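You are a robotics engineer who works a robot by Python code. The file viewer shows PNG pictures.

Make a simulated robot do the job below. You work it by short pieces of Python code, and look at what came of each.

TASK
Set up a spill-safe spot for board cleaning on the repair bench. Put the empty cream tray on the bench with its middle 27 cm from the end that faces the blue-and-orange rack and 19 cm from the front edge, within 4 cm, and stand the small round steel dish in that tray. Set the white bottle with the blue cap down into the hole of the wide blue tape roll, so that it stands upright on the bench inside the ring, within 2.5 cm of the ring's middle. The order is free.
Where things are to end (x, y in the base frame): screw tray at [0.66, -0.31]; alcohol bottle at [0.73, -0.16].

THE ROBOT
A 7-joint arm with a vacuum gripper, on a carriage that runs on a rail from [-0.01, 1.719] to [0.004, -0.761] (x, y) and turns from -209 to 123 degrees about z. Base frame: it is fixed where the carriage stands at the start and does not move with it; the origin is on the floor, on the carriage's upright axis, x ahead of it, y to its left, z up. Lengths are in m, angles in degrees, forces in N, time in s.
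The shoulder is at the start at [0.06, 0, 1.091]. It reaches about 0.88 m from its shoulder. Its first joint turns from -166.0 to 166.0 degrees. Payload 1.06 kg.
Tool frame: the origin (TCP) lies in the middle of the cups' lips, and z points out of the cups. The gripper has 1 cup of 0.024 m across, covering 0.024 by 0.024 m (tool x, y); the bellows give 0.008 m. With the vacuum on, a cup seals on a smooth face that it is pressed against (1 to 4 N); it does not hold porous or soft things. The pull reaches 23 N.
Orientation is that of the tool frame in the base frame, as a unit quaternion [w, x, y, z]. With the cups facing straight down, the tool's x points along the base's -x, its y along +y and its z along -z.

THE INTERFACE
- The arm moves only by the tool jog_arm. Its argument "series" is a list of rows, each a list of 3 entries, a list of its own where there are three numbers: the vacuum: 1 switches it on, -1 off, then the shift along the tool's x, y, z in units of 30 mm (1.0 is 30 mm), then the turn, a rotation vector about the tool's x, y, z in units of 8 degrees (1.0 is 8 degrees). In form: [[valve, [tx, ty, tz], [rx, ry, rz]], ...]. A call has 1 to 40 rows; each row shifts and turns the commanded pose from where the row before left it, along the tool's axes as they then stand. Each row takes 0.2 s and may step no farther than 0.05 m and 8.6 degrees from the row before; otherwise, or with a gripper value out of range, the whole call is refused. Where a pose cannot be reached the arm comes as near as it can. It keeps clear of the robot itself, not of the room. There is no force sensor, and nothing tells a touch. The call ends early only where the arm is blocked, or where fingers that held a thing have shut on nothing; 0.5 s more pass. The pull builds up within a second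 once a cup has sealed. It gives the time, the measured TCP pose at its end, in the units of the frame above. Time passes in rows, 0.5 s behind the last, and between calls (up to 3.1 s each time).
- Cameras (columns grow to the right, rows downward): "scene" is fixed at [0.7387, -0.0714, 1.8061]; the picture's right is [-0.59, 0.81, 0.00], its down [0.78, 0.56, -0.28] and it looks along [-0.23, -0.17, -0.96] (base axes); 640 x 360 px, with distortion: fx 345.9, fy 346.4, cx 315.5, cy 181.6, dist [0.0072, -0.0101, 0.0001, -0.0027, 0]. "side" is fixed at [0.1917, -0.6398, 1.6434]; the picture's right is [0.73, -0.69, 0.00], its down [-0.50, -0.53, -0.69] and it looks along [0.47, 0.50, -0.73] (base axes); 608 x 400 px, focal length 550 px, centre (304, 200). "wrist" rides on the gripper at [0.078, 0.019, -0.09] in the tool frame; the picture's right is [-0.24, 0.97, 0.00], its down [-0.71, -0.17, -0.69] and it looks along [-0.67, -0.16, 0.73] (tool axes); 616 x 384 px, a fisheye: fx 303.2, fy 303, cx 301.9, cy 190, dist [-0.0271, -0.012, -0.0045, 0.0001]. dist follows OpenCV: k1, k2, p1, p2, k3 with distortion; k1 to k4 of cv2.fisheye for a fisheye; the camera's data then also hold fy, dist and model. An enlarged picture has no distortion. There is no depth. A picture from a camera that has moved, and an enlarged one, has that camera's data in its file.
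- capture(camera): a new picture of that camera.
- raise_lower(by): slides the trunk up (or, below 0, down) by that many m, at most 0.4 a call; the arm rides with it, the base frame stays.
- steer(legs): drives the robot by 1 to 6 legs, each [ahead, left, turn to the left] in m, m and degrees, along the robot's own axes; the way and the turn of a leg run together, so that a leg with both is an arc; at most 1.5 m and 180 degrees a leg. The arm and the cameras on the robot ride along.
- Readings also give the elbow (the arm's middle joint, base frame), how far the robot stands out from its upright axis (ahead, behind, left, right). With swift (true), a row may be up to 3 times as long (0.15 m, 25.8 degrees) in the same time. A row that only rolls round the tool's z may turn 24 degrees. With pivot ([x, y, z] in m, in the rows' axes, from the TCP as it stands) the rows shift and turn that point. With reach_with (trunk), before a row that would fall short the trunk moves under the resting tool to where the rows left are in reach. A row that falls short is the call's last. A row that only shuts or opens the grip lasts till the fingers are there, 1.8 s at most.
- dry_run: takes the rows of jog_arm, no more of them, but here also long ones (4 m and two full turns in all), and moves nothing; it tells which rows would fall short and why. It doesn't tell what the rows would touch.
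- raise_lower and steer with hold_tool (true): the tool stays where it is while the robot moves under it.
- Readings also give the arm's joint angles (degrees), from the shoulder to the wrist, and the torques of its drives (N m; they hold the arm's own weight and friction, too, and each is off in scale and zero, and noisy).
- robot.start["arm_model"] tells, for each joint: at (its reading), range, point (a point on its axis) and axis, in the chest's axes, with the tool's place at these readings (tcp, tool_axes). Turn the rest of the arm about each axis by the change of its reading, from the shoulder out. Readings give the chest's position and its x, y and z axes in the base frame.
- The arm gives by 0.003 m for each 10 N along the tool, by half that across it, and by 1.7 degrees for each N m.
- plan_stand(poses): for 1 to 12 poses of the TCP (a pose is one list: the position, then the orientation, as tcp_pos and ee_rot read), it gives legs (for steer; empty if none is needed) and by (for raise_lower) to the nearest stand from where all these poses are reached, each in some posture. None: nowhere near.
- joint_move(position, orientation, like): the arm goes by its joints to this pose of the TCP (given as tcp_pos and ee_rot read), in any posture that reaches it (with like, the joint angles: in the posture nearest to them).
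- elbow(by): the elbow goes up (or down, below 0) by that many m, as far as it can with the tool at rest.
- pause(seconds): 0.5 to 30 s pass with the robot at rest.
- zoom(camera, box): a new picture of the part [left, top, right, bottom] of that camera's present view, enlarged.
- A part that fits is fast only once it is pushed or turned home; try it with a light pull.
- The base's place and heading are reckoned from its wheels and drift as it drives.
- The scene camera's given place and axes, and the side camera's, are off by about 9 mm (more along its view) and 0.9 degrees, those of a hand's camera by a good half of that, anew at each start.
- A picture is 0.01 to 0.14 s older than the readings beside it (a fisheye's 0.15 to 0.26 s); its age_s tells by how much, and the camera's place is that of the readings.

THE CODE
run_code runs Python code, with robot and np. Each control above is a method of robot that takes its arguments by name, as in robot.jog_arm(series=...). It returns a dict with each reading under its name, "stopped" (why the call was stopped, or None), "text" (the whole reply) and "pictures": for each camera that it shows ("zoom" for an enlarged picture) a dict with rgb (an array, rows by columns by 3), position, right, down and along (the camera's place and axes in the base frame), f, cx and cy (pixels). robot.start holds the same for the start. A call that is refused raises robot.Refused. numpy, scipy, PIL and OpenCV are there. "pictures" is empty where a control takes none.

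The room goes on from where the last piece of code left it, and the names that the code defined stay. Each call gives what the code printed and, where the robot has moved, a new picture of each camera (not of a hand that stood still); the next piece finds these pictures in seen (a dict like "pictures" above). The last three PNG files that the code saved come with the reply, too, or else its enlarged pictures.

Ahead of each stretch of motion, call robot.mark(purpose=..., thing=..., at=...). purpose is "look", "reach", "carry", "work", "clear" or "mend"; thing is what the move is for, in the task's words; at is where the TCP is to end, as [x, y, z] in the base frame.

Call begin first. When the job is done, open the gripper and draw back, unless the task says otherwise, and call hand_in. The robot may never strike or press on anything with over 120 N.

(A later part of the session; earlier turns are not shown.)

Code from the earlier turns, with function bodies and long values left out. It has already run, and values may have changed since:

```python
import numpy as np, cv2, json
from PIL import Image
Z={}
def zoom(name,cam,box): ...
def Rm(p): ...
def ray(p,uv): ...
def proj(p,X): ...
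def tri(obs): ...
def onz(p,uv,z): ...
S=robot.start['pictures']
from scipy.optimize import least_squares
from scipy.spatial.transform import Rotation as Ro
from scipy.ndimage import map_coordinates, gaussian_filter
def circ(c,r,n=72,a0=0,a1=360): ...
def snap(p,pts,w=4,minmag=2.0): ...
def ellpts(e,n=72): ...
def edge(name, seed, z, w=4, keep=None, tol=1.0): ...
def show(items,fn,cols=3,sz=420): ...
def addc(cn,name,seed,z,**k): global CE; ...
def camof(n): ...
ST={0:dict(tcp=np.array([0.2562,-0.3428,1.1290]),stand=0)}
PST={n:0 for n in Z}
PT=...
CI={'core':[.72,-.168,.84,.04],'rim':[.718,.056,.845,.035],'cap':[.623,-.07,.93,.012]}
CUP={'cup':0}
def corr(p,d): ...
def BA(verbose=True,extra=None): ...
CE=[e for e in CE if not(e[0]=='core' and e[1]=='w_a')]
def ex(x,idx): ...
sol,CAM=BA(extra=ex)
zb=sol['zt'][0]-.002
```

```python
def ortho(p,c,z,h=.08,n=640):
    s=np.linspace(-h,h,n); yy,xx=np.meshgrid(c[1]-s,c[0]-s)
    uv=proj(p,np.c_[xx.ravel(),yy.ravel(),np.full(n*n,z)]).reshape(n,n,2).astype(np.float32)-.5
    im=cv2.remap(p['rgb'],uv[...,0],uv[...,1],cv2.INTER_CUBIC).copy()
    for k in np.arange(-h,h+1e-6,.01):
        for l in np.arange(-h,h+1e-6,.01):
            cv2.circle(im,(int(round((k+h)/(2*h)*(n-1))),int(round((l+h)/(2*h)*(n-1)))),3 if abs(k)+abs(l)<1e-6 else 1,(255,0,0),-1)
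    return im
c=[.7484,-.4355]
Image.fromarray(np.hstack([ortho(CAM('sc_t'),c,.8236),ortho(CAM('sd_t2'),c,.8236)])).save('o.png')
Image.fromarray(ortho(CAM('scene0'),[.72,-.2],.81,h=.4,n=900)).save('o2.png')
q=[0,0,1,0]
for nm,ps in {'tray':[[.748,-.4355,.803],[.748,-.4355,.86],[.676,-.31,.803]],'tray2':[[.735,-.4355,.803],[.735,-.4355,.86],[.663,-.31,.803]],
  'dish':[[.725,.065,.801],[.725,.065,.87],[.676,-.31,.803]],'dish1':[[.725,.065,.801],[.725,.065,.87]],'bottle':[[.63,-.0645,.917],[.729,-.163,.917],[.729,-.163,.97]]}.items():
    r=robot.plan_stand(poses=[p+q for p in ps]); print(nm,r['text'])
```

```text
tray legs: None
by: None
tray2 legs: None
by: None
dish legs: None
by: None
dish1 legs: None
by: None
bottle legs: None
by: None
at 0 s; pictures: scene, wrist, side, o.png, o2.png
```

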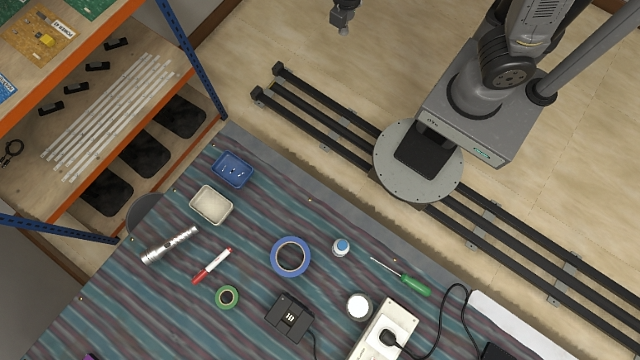

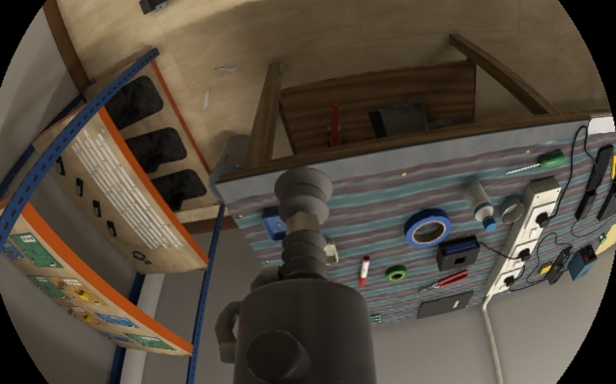

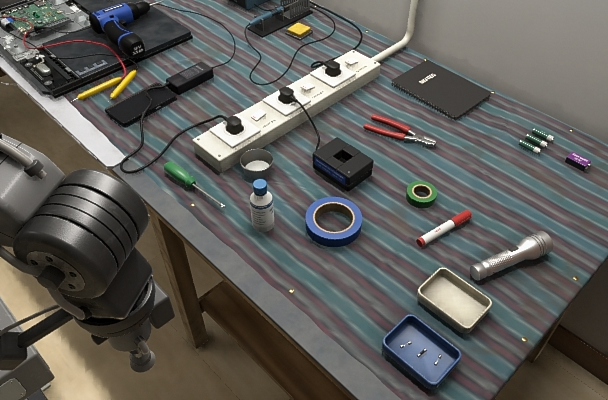

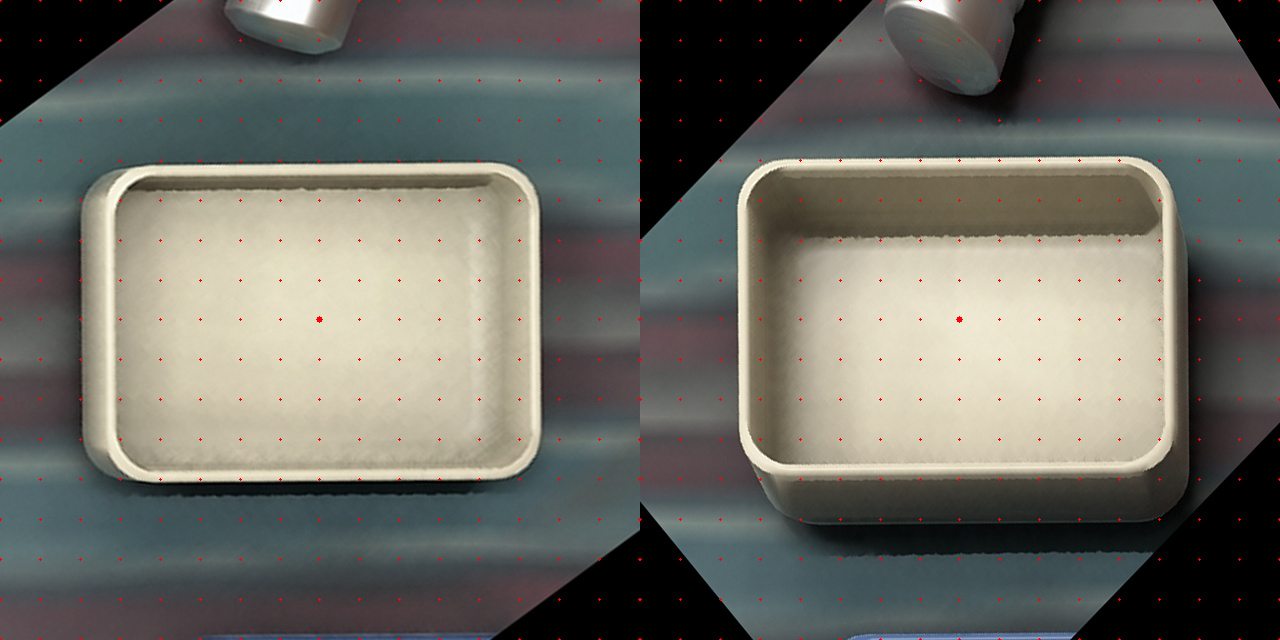

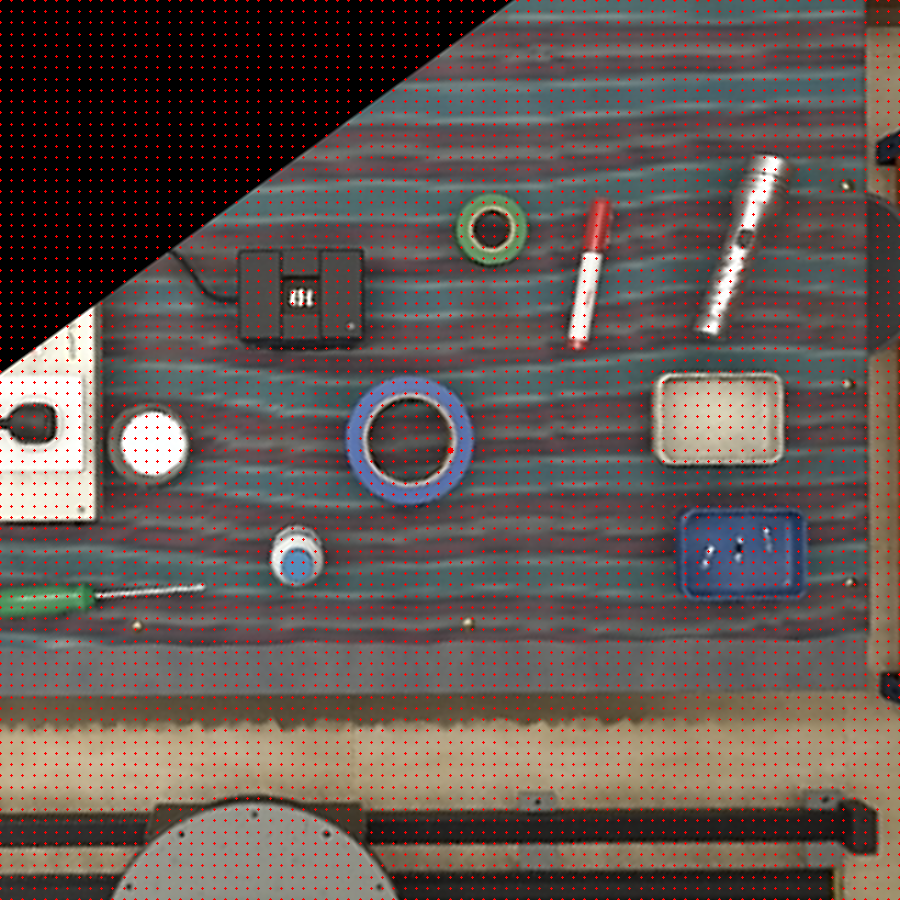

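```python
def q2R(q): return Ro.from_quat([q[1],q[2],q[3],q[0]])
def R2q(R):
    q=R.as_quat(); return [float(q[3]),float(q[0]),float(q[1]),float(q[2])]
R0=q2R([0,0,1,0])
def lean(deg,az=0,yaw=0):
    # tip leans outward toward azimuth az
    ax=np.array([np.sin(np.radians(az)),-np.cos(np.radians(az)),0])
    return Ro.from_rotvec(ax*np.radians(deg))*Ro.from_euler('z',yaw,degrees=True)*R0
def rows_of(p,R,poses,valve):
    rows=[]
    for i,(p2,R2) in enumerate(poses):
        v=valve[i] if hasattr(valve,'__len__') else valve
        rows.append([int(v),(R.inv().apply(np.array(p2)-p)/.03).tolist(),(np.degrees((R.inv()*R2).as_rotvec())/8).tolist()]); p=np.array(p2);R=R2
    return rows
p0=np.array(robot.start['tcp_pos'])
print(lean(10).apply([0,0,1]))
for x in (.68,.70,.71,.72,.73,.74,.75):
    r=robot.dry_run(series=rows_of(p0,R0,[([.55,0,1.0],R0),([x,0,.88],R0),([x,0,.803],R0)],-1)); print(x,r['text'])
for x in (.68,.70,.71,.72):
    print(x,robot.plan_stand(poses=[[x,-.4355,.803,0,0,1,0]])['text'])
for l in (2,4,6,8,10,12):
    print(l,robot.plan_stand(poses=[[.735,-.4355,.803]+R2q(lean(l))])['text'])
```

```text
[ 0.1736  0.     -0.9848]
0.68 every row is in reach
0.7 every row is in reach
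0.71 every row is in reach
0.72 every row is in reach
0.73 every row is in reach
0.74 would fall short: row 3 (row 3: the arm is stretched; short by 0.01 m and 0.0 degrees; the last pose is in reach with the trunk moved by -0.05 m; with reach_with the robot looks for a place from which the rows are in reach)
0.75 would fall short: row 2, 3 (row 2: the arm is stretched; short by 0.007 m and 0.0 degrees; no clear posture reaches the last pose from here; it does with the tool turned by [21.0, -21.0, 0.0] degrees about the base axes; with reach_with the robot looks for a place from which the rows are in reach)
0.68 legs: [[0.0021, -0.3694, 0.0]]
by: -0.1
0.7 legs: [[0.0021, -0.3694, 0.0]]
by: -0.1
0.71 legs: [[0.0026, -0.4444, 0.0]]
by: -0.1
0.72 legs: None
by: None
2 legs: None
by: None
4 legs: None
by: None
6 legs: None
by: None
8 legs: [[0.0021, -0.3694, 0.0]]
by: -0.1
10 legs: [[0.0021, -0.3694, 0.0]]
by: -0.1
12 legs: [[0.0021, -0.3694, 0.0]]
by: -0.1
at 0 s; pictures: scene, wrist, side
```

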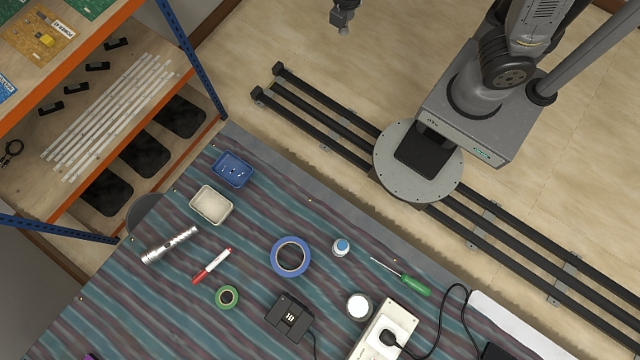

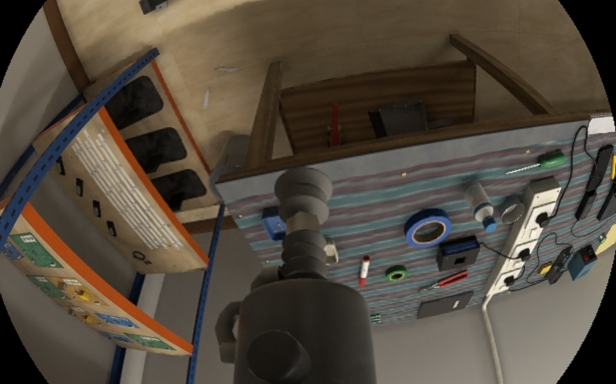

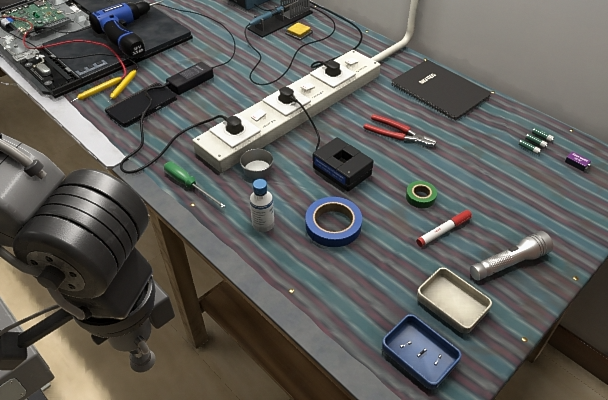

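```python
from scipy.spatial.transform import Slerp
cur=dict(p=np.array([0.2563,-0.3426,1.1291]),R=R0,last=robot.start)
def path(pts,blend=.03,vmax=.045,acc=.014,vend=None):
    pts=[np.array(p,float) for p in pts]; D=[pts[0]]
    for i in range(1,len(pts)-1):
        a,b,c=pts[i-1:i+2]; la=np.linalg.norm(b-a); lc=np.linalg.norm(c-b)
        bl=blend[i-1] if hasattr(blend,'__len__') else blend
        s=b+(a-b)/la*min(bl,la*(.5 if i>1 else .9)); e=b+(c-b)/lc*min(bl,lc*(.5 if i<len(pts)-2 else .9))
        D+=[(1-t)**2*s+2*t*(1-t)*b+t*t*e for t in np.linspace(0,1,15)]
    D.append(pts[-1]); D=np.array(D); L=np.r_[0,np.cumsum(np.linalg.norm(np.diff(D,axis=0),axis=1))]
    s=np.linspace(0,L[-1],2001); m=(s[1:]+s[:-1])/2; dec=vend or acc
    v=np.minimum(vmax,np.minimum(np.sqrt(2*acc*m),np.sqrt(2*dec*(L[-1]-m)))); T=np.r_[0,np.cumsum(np.diff(s)/v)]
    n=int(np.ceil(T[-1])); ss=np.interp(np.arange(1,n+1)/n*T[-1],T,s)
    return np.stack([np.interp(ss,L,D[:,k]) for k in range(3)],1),ss/L[-1]
def upd(r):
    cur['last']=r
    print({k:r.get(k) for k in('stopped','time','tcp_pos','ee_rot','joint angles','joint torques','robot x, y, heading','chest position','elbow')})
def go(pts,valve,R=None,dry=False,pre=[],post=[],**k):
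    R=cur['R'] if R is None else R
    P,f=path([cur['p']]+list(pts),**k); sl=Slerp([0,1],Ro.concatenate([cur['R'],R]))
    rows=rows_of(cur['p'],cur['R'],[(p,sl(min(1,t))) for p,t in zip(P,f)],valve)
    rows=[[v,[0,0,0],[0,0,0]] for v in pre]+rows+[[v,[0,0,0],[0,0,0]] for v in post]
    t=robot.dry_run(series=rows)['text']; print(len(rows),'rows:',t)
    if dry or 'every row' not in t: return None
    r=robot.jog_arm(series=rows); upd(r)
    cur['p']=P[-1].copy(); cur['R']=R
    print('off',np.array(r['tcp_pos'])-cur['p'],np.degrees((q2R(r['ee_rot'])*R.inv()).as_rotvec()))
    return r
print('rack foot',onz(CAM('scene0'),(224,117),0),onz(CAM('scene0'),(117,241),0))
robot.mark(purpose='reach',thing='cream tray',at=[.736,-.4355,.803])
r=go([[.57,-.403,.95]],-1)
print(r['text'])
```

```text
rack foot [ 0.3197 -1.0224  0.    ] [ 1.1783 -1.0074 -0.    ]
12 rows: every row is in reach
{'stopped': None, 'time': 2.9, 'tcp_pos': [0.5708, -0.4042, 0.9483], 'ee_rot': [-0.001, 0.0, 1.0, 0.0], 'joint angles': [37.8, 61.4, -1.6, 46.3, 1.4, 72.4, -38.9], 'joint torques': [-0.73, -22.12, 0.16, -6.74, 0.07, -0.06, 0.01], 'robot x, y, heading': [0.0019, 0.0006, 0.1], 'chest position': [-0.0008, -0.0007, 1.0911], 'elbow': [0.3059, -0.1893, 1.2172]}
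off [ 0.0008 -0.0012 -0.0017] [0.     0.1146 0.    ]
time: 2.9
tcp_pos: [0.5708, -0.4042, 0.9483]
ee_rot: [-0.001, 0.0, 1.0, 0.0]
joint angles: [37.8, 61.4, -1.6, 46.3, 1.4, 72.4, -38.9]
joint torques: [-0.73, -22.12, 0.16, -6.74, 0.07, -0.06, 0.01]
elbow: [0.3059, -0.1893, 1.2172]
joints allow a turn about the tool's z of: [220.0, -140.0]
trunk travel left (down, up): [-0.498, 0.092]
robot x, y, heading: [0.0019, 0.0006, 0.1]
stands out: [0.624, 0.223, 1.929, 0.972]
chest position: [-0.0008, -0.0007, 1.0911]
chest axes: [[1.0, 0.0, 0.0], [0.0, 1.0, 0.0], [0.0, 0.0, 1.0]]
at 3 s; pictures: scene, wrist, side
```

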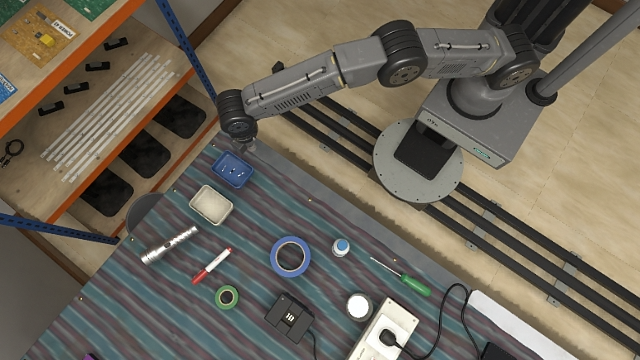

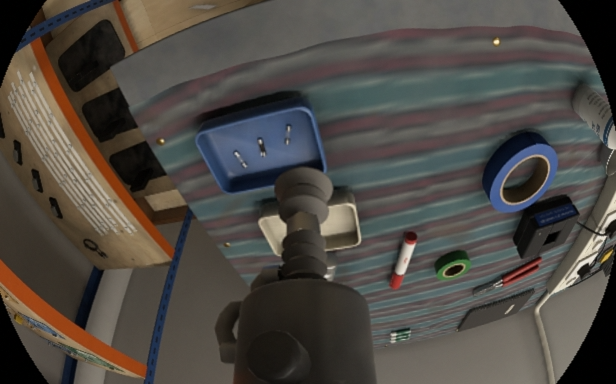

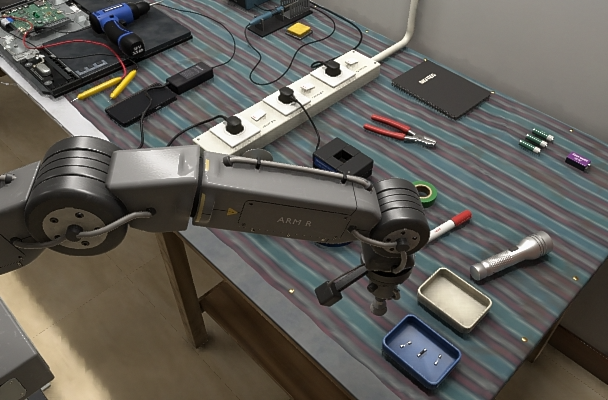

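```python
def state(s,stand):
    ST[s]=dict(tcp=np.array(cur['last']['tcp_pos']),stand=stand); cur['s']=s
    Z[f'w_{s}']=robot.capture(camera='wrist')['pictures']['wrist']; PST[f'w_{s}']=s
def zm(name,cam,box):
    r=robot.zoom(camera=cam,box=[int(round(b)) for b in box]); p=r['pictures']['zoom']; Z[name]=p; PST[name]=cur['s']; return p
def zat(name,X,h=None):
    cam=camof(name); base={'scene':'scene0','side':'side0','wrist':f"w_{cur['s']}"}[cam]
    u,v=proj(CAM(base),X); H,W=Z[base]['rgb'].shape[:2]
    hx,hy={'scene':(53,30),'side':(51,33),'wrist':(55,55)}[cam]
    if h: hy=hy*h/hx; hx=h
    u=np.clip(u,hx,W-hx); v=np.clip(v,hy,H-hy)
    return zm(name,cam,[u-hx,v-hy,u+hx,v+hy])
def sheet(names,fn):
    H=max(Z[n]['rgb'].shape[0] for n in names)
    Image.fromarray(np.hstack([np.pad(Z[n]['rgb'],((0,H-Z[n]['rgb'].shape[0]),(0,0),(0,0))) for n in names])).save(fn)
state(1,0)
zat('sd_g1',ST[1]['tcp']);zat('sc_g1',ST[1]['tcp'])
zm('w_1a','wrist',[470,120,570,220]); zm('w_1b','wrist',[105,45,215,155]); zm('w_1c','wrist',[445,0,545,100]); zm('w_1d','wrist',[210,130,380,300])
sheet(['sd_g1','sc_g1'],'a.png');sheet(['w_1a','w_1b'],'b.png');sheet(['w_1c','w_1d'],'c.png')
print(proj(CAM('sd_g1'),ST[1]['tcp']),proj(CAM('sc_g1'),ST[1]['tcp']))
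for n,k in [('w_1a','tape'),('w_1b','tA'),('w_1b','corner'),('w_1c','tC'),('w_1d','tB')]: print(n,k,proj(CAM(n),sol[k][:3]),Z[n]['f'])
print(Z['w_1']['position'],Rm(Z['w_1']))
```

```text
[303.217 201.516] [317.7062 180.6927]
w_1a tape [276.8158 360.3679] 851.6
w_1b tA [379.3283 519.7413] 1063.4
w_1b corner [ 53.3822 140.0933] 1063.4
w_1c tC [234.4498 347.338 ] 664.6
w_1d tB [ 73.4865 400.4428] 1011.8
[ 0.4906 -0.3853  1.0385] [[ 0.2349  0.7092  0.6648]
 [ 0.972  -0.1708 -0.1612]
 [-0.0007  0.6841 -0.7294]]
at 3 s; pictures: a.png, b.png, c.png
```

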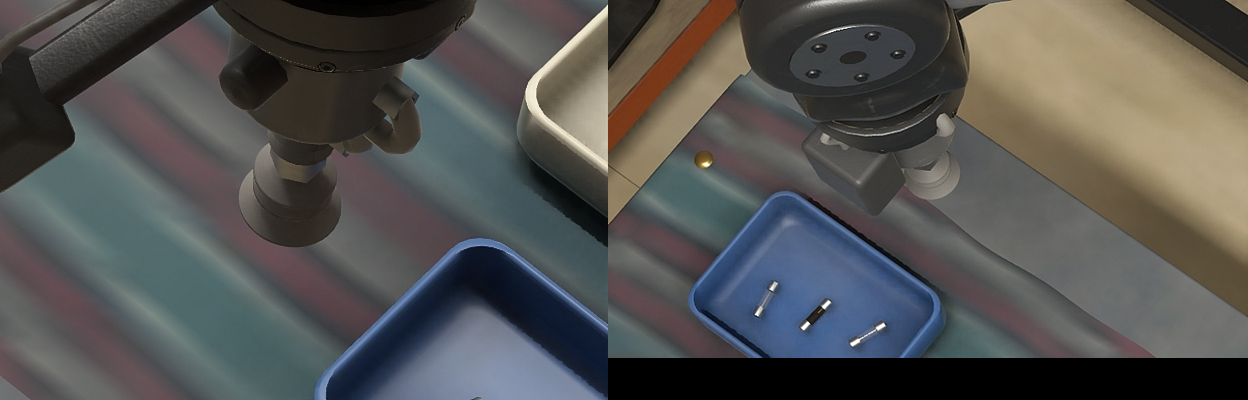

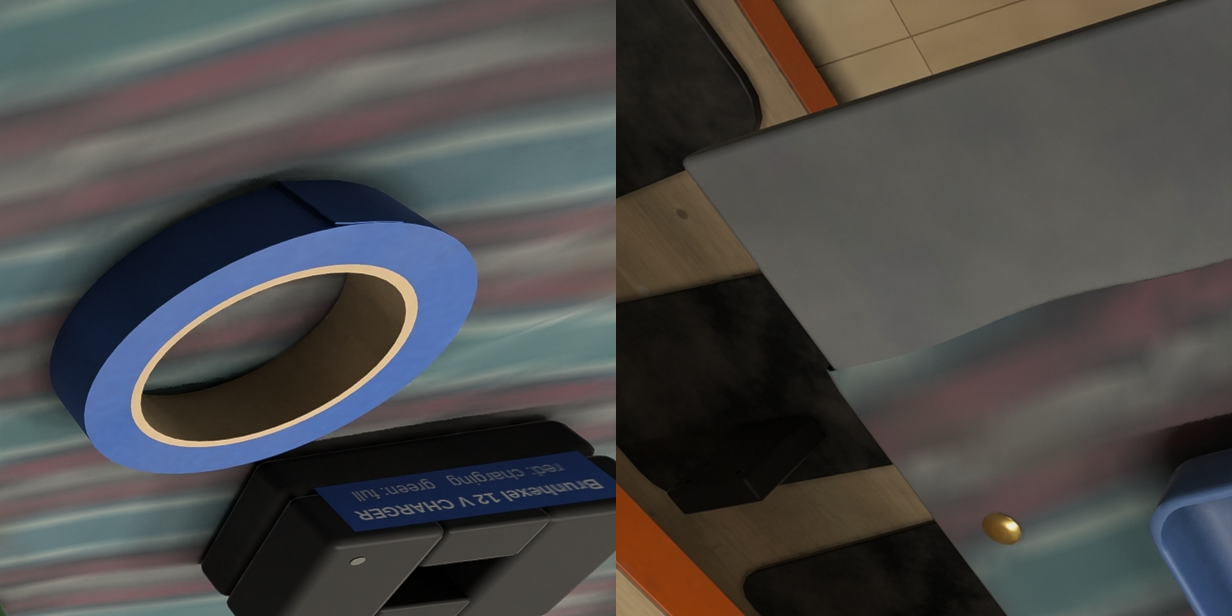

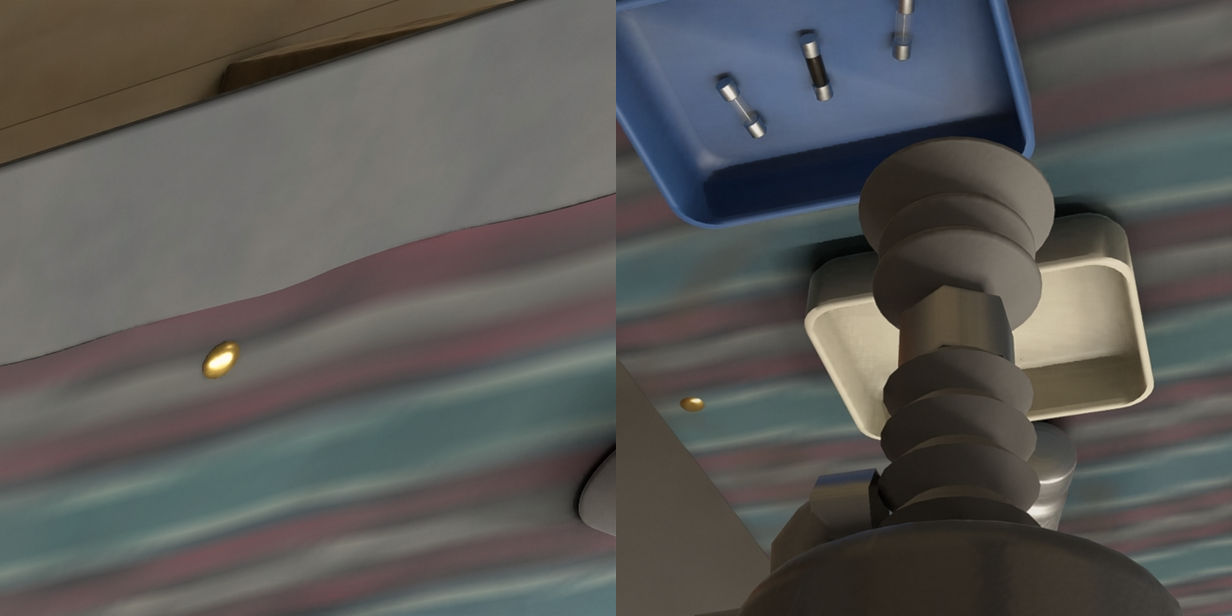

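```python
PT['tA']+=[('w_1b',(385.5,528.5)),('sc_g1',(96,159))]
PT['corner']+=[('w_1b',(70,166))]
PT['tC']+=[('w_1c',(220.5,360))]
PT['tB']+=[('w_1d',(76.5,404))]
PT['led']+=[('w_1a',(357.5,561.5))]
PT['fuse']=[('w_1d',(200.5,67)),('sc_g1',(208,314.5)),('sd_t',(255,269))]
addc('core','w_1a',[(131,408),(360,264),(417,305),(195,447),(250,288)],.827)
addc('tape','w_1a',[(84,420),(380,223),(478,275),(160,473),(230,265)],.827)
addc('cup1','sd_g1',[(239,203),(292,247),(342,208),(250,176)],.948,keep=lambda u,v:v>180)
addc('cup1','sc_g1',[(325,200),(352,172),(343,152),(303,189)],.948,w=3,keep=lambda u,v:(v>185 or u>342))
addc('cup1','w_1d',[(244,202),(340,137),(438,202),(260,165)],.948,keep=lambda u,v:v<235)
CUP['cup1']=1
sol,CAM=BA(extra=ex)
print(sol[('st',0)],sol[('st',1)],sol[('tcp',0)],sol[('tcp',1)])
show([(n,q) for c,n,q in CE[-5:]],'edges.png',cols=5,sz=300)
```

```text
w_1a 72 [ 0.7312 -0.1726  0.827 ] 0.0394
w_1a 69 [ 0.7312 -0.1727  0.827 ] 0.0537
sd_g1 42 [ 0.5726 -0.3967  0.948 ] 0.0126
sc_g1 41 [ 0.5546 -0.4136  0.948 ] 0.0125
w_1d 35 [ 0.5732 -0.4046  0.948 ] 0.012
  res corner sc_e [-1.163   0.5566]
  res corner w_b [-0.2787  0.844 ]
  circ core sc_bt 0.01 0.1
  circ core sd_r 0.01 0.16
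  circ rim sc_d -0.15 0.11
  circ rim sd_d -0.21 0.19
  circ rim w_a 0.19 0.32
  circ cap sc_bt 0.0 0.2
  circ cap sd_bo -0.22 0.27
  circ cap w_a 0.08 0.3
  circ cup sd_g -0.0 0.09
  circ cup sc_g 0.0 0.21
  circ cup w_b 0.01 0.07
  circ tape sc_bt -0.03 0.13
  circ tape sd_r -0.05 0.18
  circ tape w_a 0.1 0.26
  circ core w_1a -0.0 0.11
  circ tape w_1a -0.02 0.1
  circ cup1 sd_g1 -0.12 0.1
  circ cup1 sc_g1 -0.21 0.19
  circ cup1 w_1d 0.08 0.06
cost 36.4586567268768
scene [ 0.0006  0.0102 -0.004  -0.0059 -0.0024 -0.0071] +- [0.0022 0.0028 0.0019]
side [ 0.0043  0.0044  0.0032 -0.0007  0.0017  0.0082] +- [0.0013 0.0012 0.0016]
wrist [-0.0002 -0.0015 -0.0091  0.0016  0.0009  0.001 ] +- [0.0007 0.0008 0.0009]
('stand', 0) [-0.  0.  0.] +- [0. 0. 0.]
tA [ 0.6039 -0.565   0.7988] +- [0.0009 0.0009 0.001 ]
tB [ 0.7841 -0.5634  0.7984] +- [0.0012 0.001  0.0011]
tC [ 0.5663 -0.2179  0.7985] +- [0.0008 0.0007 0.001 ]
tD [0.564  0.0823 0.7986] +- [0.0013 0.0012 0.0011]
corner [ 0.5076 -0.58    0.7961] +- [0.0009 0.0009 0.0012]
s1 [0.6738 0.125  0.8396] +- [0.0015 0.0013 0.0012]
s2 [0.6732 0.2008 0.8392] +- [0.0016 0.0015 0.0013]
led [ 0.8327 -0.1091  0.8454] +- [0.0013 0.0012 0.0011]
tip [0.6017 0.019  0.8115] +- [0.0012 0.0011 0.0012]
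fuse [ 0.6356 -0.4595  0.806 ] +- [0.0009 0.0007 0.0012]
core [ 0.734  -0.1617  0.8241  0.041 ] +- [0.001  0.0009 0.001 ]
rim [0.7303 0.0685 0.8288 0.0362] +- [0.0014 0.0012 0.0011]
cap [ 0.634  -0.0623  0.9156  0.0126] +- [0.001  0.0009 0.0009]
tape [ 0.734  -0.1617  0.824   0.056 ] +- [0.001  0.0009 0.001 ]
cupr [0.0125 0.0005] +- [0.0001 0.0005]
zt [0.7986] +- [0.001]
[ 0.0001 -0.0003 -0.0001 -0.0012 -0.0001 -0.0009] [-0.0001  0.0003 -0.      0.0014  0.0002  0.001 ] [ 0.0004 -0.0002  0.    ] [-0.0005  0.0002  0.    ]
at 3 s; pictures: edges.png
```

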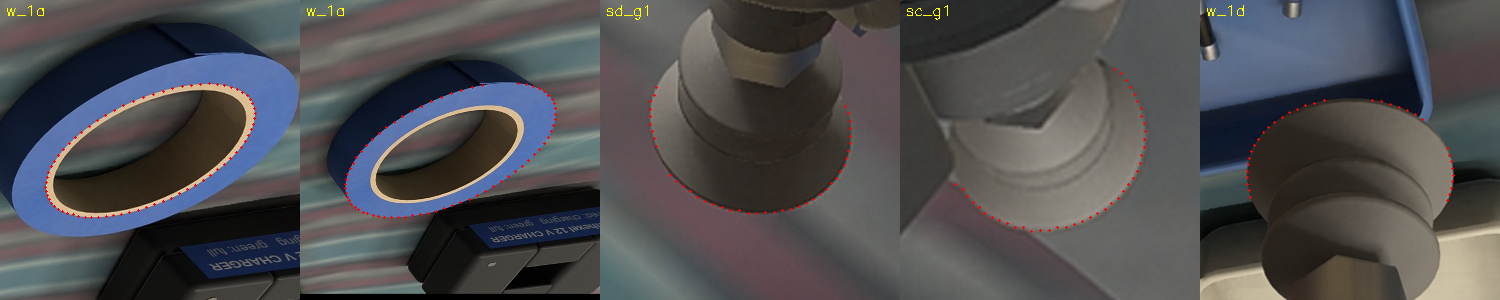

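```python
print(tri([(CAM('sc_t'),(316,178)),(CAM('sd_t2'),(293,184))]))
r=robot.steer(legs=[[0.0025,-0.425,0]],hold_tool=True); upd(r)
c=[.7535,-.437]
Image.fromarray(np.hstack([ortho(CAM(n),c,.823,n=500) for n in('sc_t','sd_t2','w_1d')])).save('o.png')
```

```text
(array([ 0.7537, -0.437 ,  0.8207]), [0.0003, 0.0003])
{'stopped': None, 'time': 12.1, 'tcp_pos': [0.5704, -0.4056, 0.9495], 'ee_rot': [0.0, 0.0, 1.0, 0.0], 'joint angles': [-1.5, 34.5, 1.1, 95.5, -0.8, 49.9, 2.9], 'joint torques': [-0.85, -16.4, 0.13, -6.15, 0.06, 0.04, 0.11], 'robot x, y, heading': [0.0021, -0.4225, 0.0], 'chest position': [0.0038, -0.4283, 1.0915], 'elbow': [0.2793, -0.4227, 1.3434]}
at 12 s; pictures: scene, wrist, side, o.png
```

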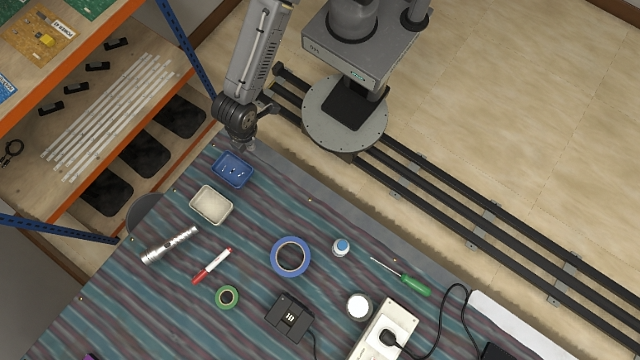

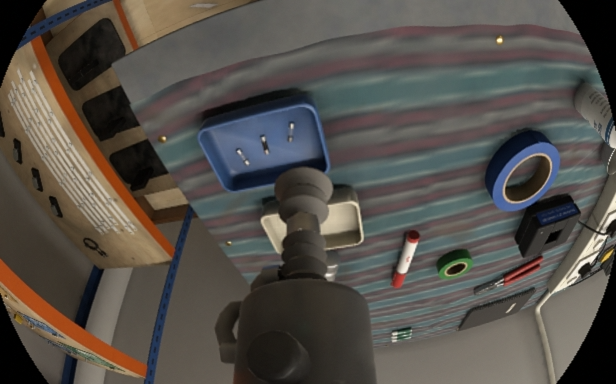

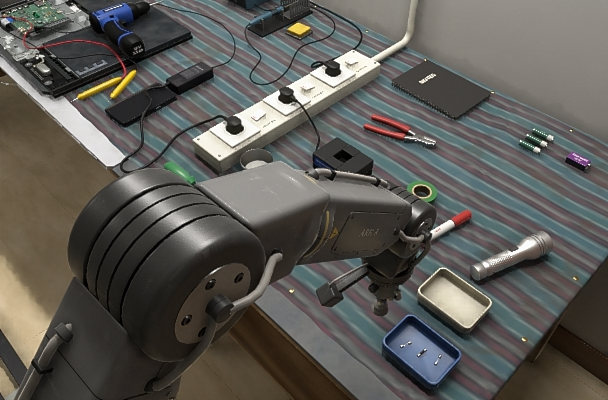

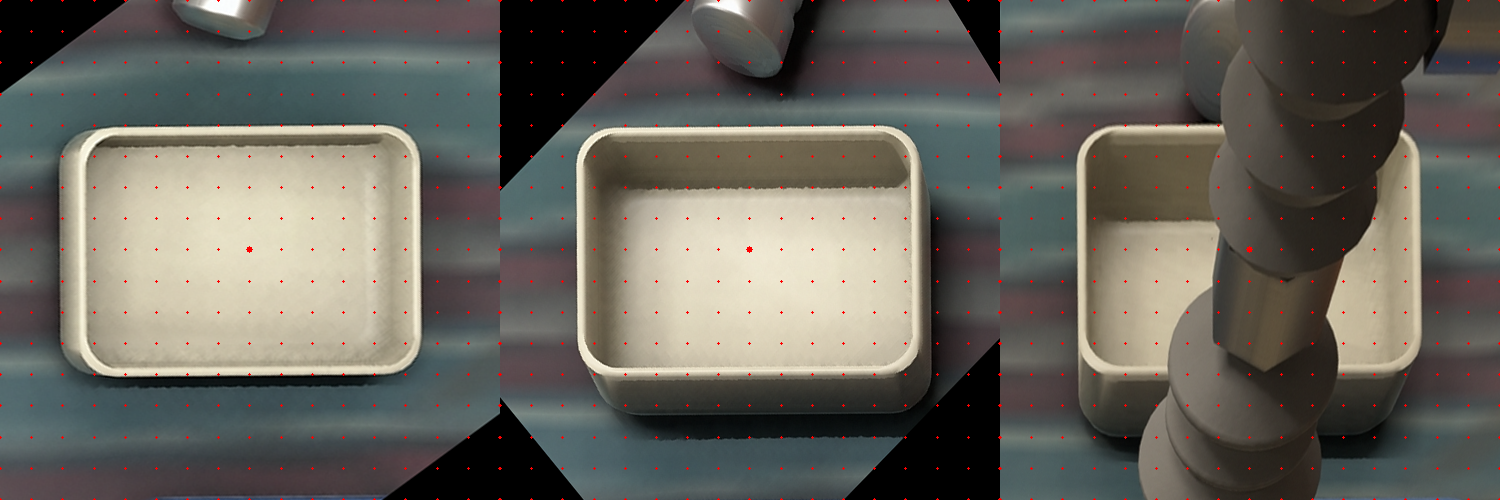

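```python
def tack(n,k,w=60):
    p=Z[n]; u,v=proj(CAM(n),sol[k]); im=p['rgb'].astype(float)
    m=((im[...,0]>im[...,2]*1.35+4)&(im[...,1]>im[...,2]*1.25+3))|(im[...,:2].min(2)>200)
    m=cv2.morphologyEx(m.astype(np.uint8),cv2.MORPH_CLOSE,np.ones((3,3)))
    cs,_=cv2.findContours(m,cv2.RETR_EXTERNAL,cv2.CHAIN_APPROX_NONE); best=None
    for c in cs:
        h=cv2.convexHull(c); M=cv2.moments(h)
        if M['m00']<30: continue
        q=np.array([M['m10'],M['m01']])/M['m00']+.5; d=np.hypot(q[0]-u,q[1]-v)
        if d<w and (best is None or d<best[0]): best=(d,q,M['m00'])
    print(n,k,'pred',(round(u,1),round(v,1)),'found',best)
    if best: PT[k]=[o for o in PT[k] if o[0]!=n]+[(n,tuple(best[1]))]
def autoc(cn,n,c=None,r=None,w=8,**k):
    c=sol[cn][:3] if c is None else c; r=sol[cn][3] if r is None else r
    addc(cn,n,proj(CAM(n),circ(c,r,6)),c[2],w=w,**k)
state(2,1)
for k in('tA','tB','tC'): zat('w_2'+k,sol[k]); tack('w_2'+k,k)
zat('sd_g2',ST[2]['tcp']);zat('sc_g2',ST[2]['tcp'])
autoc('cup2','sd_g2',ST[2]['tcp'],.0125,keep=lambda u,v:v>180)
autoc('cup2','sc_g2',ST[2]['tcp'],.0125,w=6,keep=lambda u,v:(v>188 or u>338))
show([(n,q) for c,n,q in CE[-2:]],'edges.png',cols=2)
sheet(['sd_g2','sc_g2'],'a.png')
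print(proj(CAM('sd_g2'),ST[2]['tcp']),proj(CAM('sc_g2'),ST[2]['tcp']),Z['w_2']['position'])
sol,CAM=BA(extra=ex,verbose=False); print(sol[('stand',1)])
```

```text
w_2tA tA pred (np.float64(359.9), np.float64(342.6)) found (np.float64(6.018630598984163), array([363.8805, 338.028 ]), 1102.5)
w_2tB tB pred (np.float64(337.6), np.float64(284.3)) found (np.float64(3.480313233179602), array([340.2849, 282.1101]), 575.0)
w_2tC tC pred (np.float64(209.2), np.float64(352.2)) found (np.float64(7.077646001353476), array([215.4105, 348.8618]), 739.0)
sd_g2 45 [ 0.5725 -0.399   0.9495] 0.0126
sc_g2 41 [ 0.5552 -0.4152  0.9495] 0.0125
[301.3152 199.552 ] [321.3926 177.4672] [ 0.4913 -0.3873  1.0381]
[ 0.0007 -0.0017 -0.    ]
at 12 s; pictures: edges.png, a.png
```

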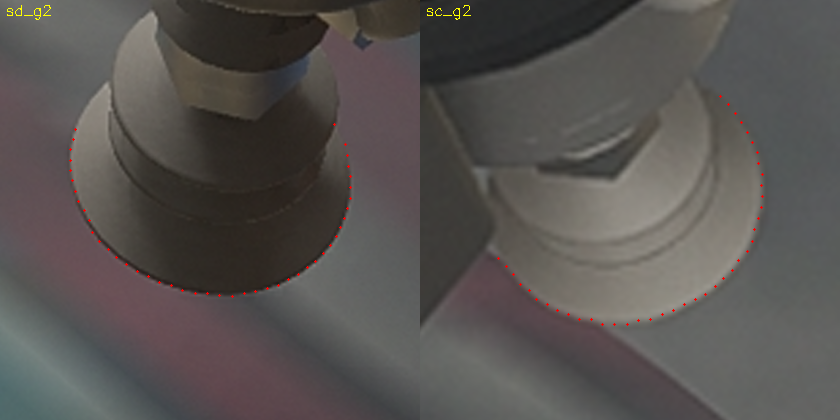

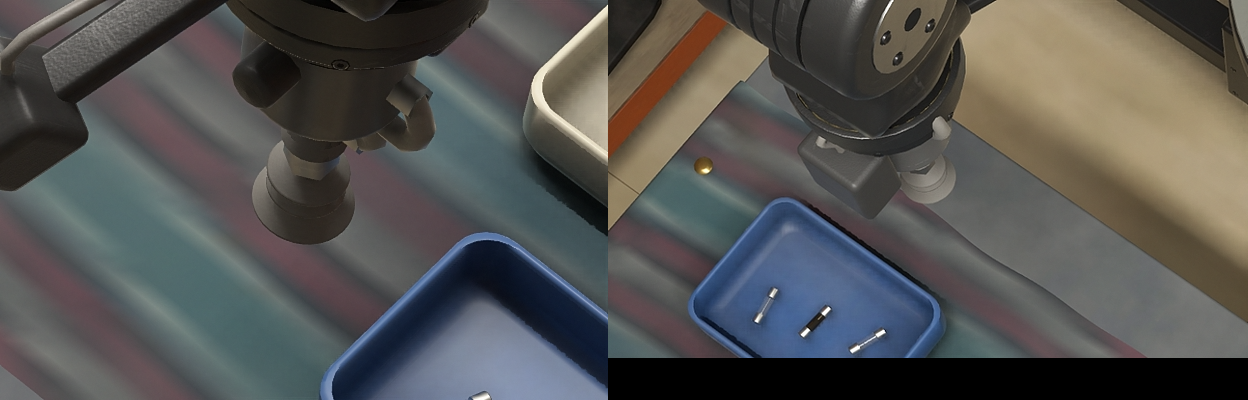

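```python
CUP['cup2']=2
sol,CAM=BA(extra=ex,verbose=False); dr=sol[('stand',1)]; print(dr)
cur['p']=np.array(cur['last']['tcp_pos'])
g=np.array([.740,-.437,.7968])-dr
robot.mark(purpose='reach',thing='cream tray',at=g.tolist())
r=go([g+[0,0,.06],g],-1,R=lean(3),blend=.035,vend=.003,post=[1,1,1,1])
if r:
    state(3,1)
    zat('sd_g3',ST[3]['tcp']);zat('sc_g3',ST[3]['tcp']); zm('w_3d','wrist',[210,110,400,300])
    sheet(['sd_g3','w_3d'],'a.png')
```

```text
[ 0.0005 -0.001  -0.0001]
19 rows: every row is in reach
{'stopped': None, 'time': 16.6, 'tcp_pos': [0.7394, -0.4348, 0.7983], 'ee_rot': [0.028, -0.001, 1.0, 0.001], 'joint angles': [1.1, 81.8, 0.9, 32.0, -0.8, 63.0, -0.7], 'joint torques': [-0.76, -21.39, 0.62, -5.93, 0.1, 0.21, 0.06], 'robot x, y, heading': [0.0022, -0.4226, 0.0], 'chest position': [0.0035, -0.4284, 1.0915], 'elbow': [0.3952, -0.4309, 1.1]}
off [-0.0001  0.0012  0.0014] [ 0.1115 -0.2077  0.1175]
at 17 s; pictures: scene, wrist, side, a.png
```

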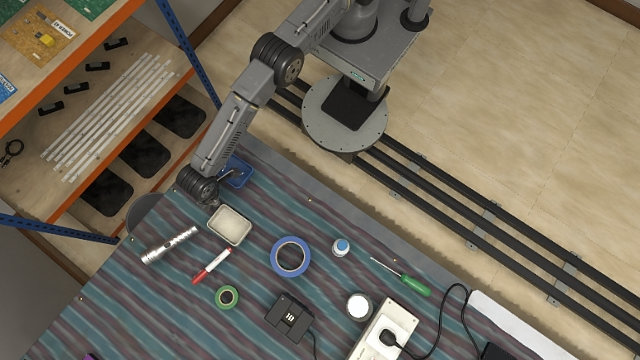

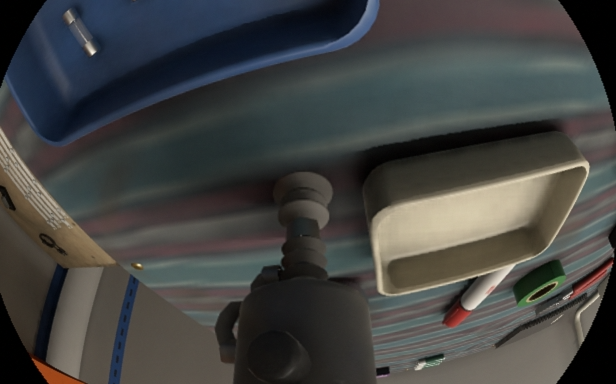

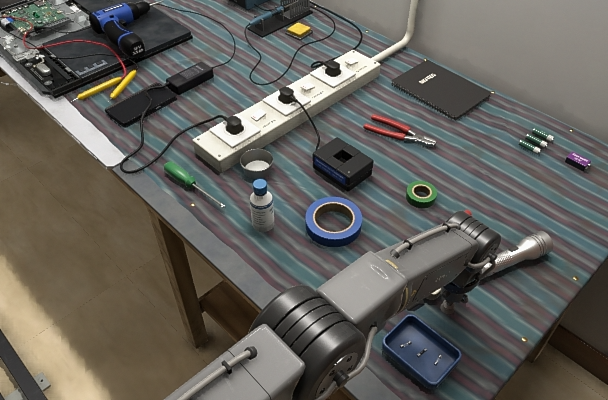

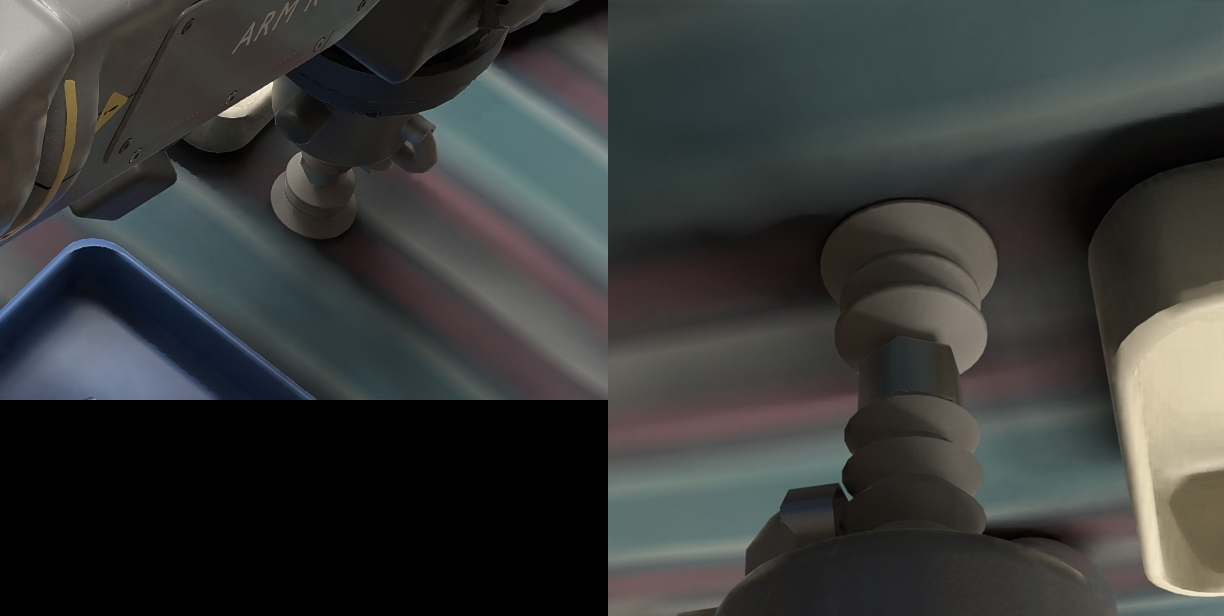

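```python
Z['scene3']=robot.capture(camera='scene')['pictures']['scene']; PST['scene3']=3
c=[.75,-.36]
zat('sc_t3',c+[.823])
Image.fromarray(np.hstack([ortho(CAM(n),c,.823,n=640) for n in('sc_t3','w_3')])).save('o.png')
Image.fromarray(np.hstack([ortho(CAM(n),[.75,-.25],.81,h=.36,n=720) for n in('scene0','scene3')])).save('o2.png')
```

```text
at 17 s; pictures: o.png, o2.png
```

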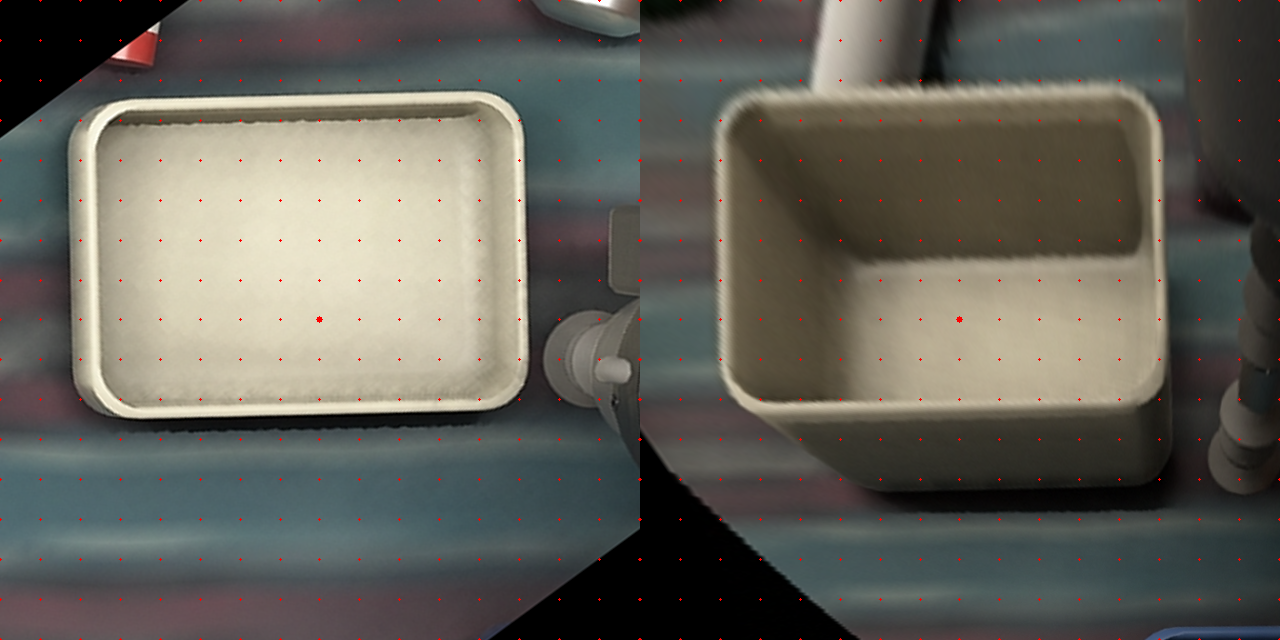

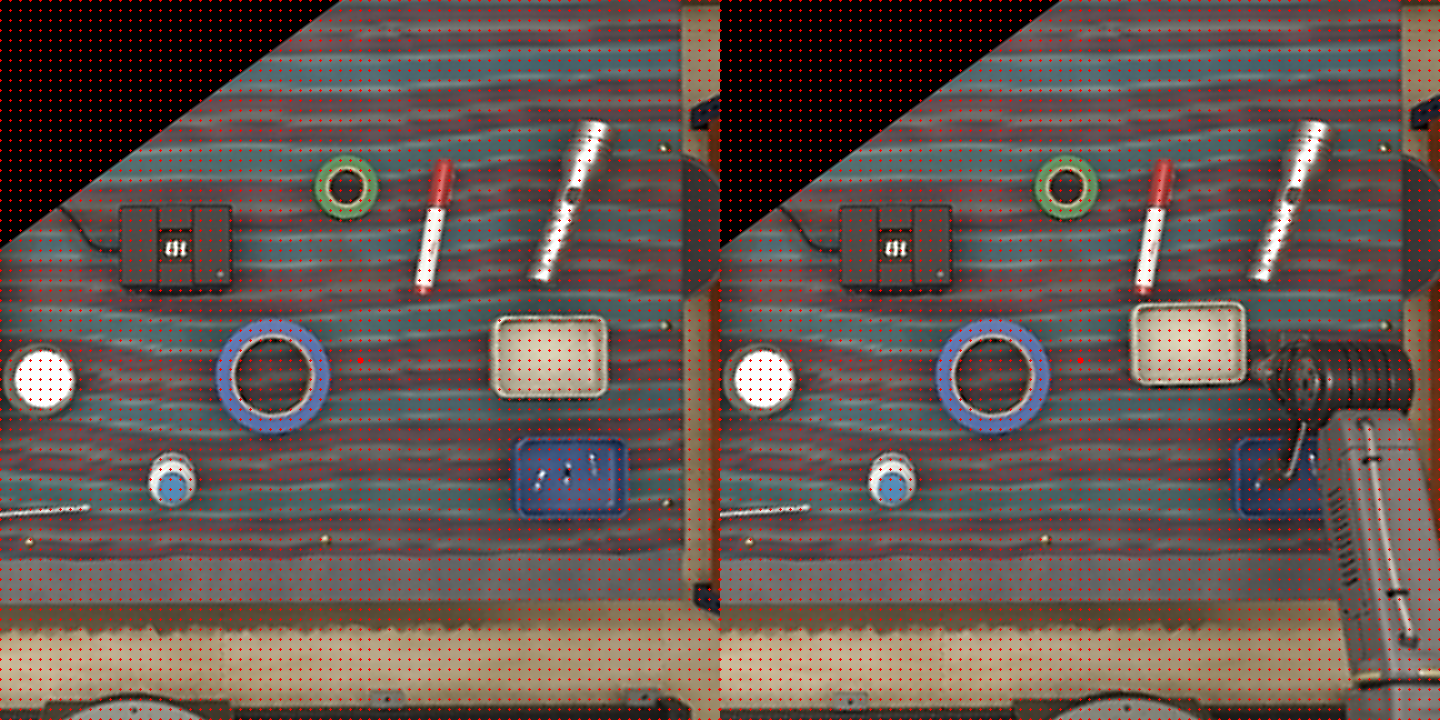

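```python
print('uncompressed cup in w_3d',proj(CAM('w_3d'),ST[3]['tcp']))
g=np.array([.748,-.360,.7968])-dr
robot.mark(purpose='mend',thing='cream tray',at=g.tolist())
r=go([cur['p']+[0,0,.052],g+[0,0,.045]],-1,R=lean(6,6),blend=.022,pre=[-1,-1],acc=.008)
if r:
    state(4,1)
    zat('sc_t4',[.76,-.36,.823]); zm('w_4d','wrist',[210,110,400,300])
    sheet(['w_3d','w_4d'],'a.png')
    Image.fromarray(np.hstack([ortho(CAM(n),[.766,-.357],.823,n=640) for n in('sc_t4','w_4')])).save('o.png')
```

```text
uncompressed cup in w_3d [311.6245 255.6813]
10 rows: every row is in reach
{'stopped': None, 'time': 19.5, 'tcp_pos': [0.7488, -0.3586, 0.8426], 'ee_rot': [0.049, 0.0, 0.999, 0.005], 'joint angles': [-5.4, 77.0, 0.8, 34.2, -0.8, 63.2, 5.9], 'joint torques': [-0.08, -23.37, 0.21, -6.63, 0.13, -0.15, -0.01], 'robot x, y, heading': [0.0022, -0.4226, 0.0], 'chest position': [0.0036, -0.4284, 1.0915], 'elbow': [0.3907, -0.3952, 1.1314]}
off [0.0013 0.0004 0.0007] [-0.0541  0.3511 -0.0009]
at 20 s; pictures: scene, wrist, side, a.png, o.png
```

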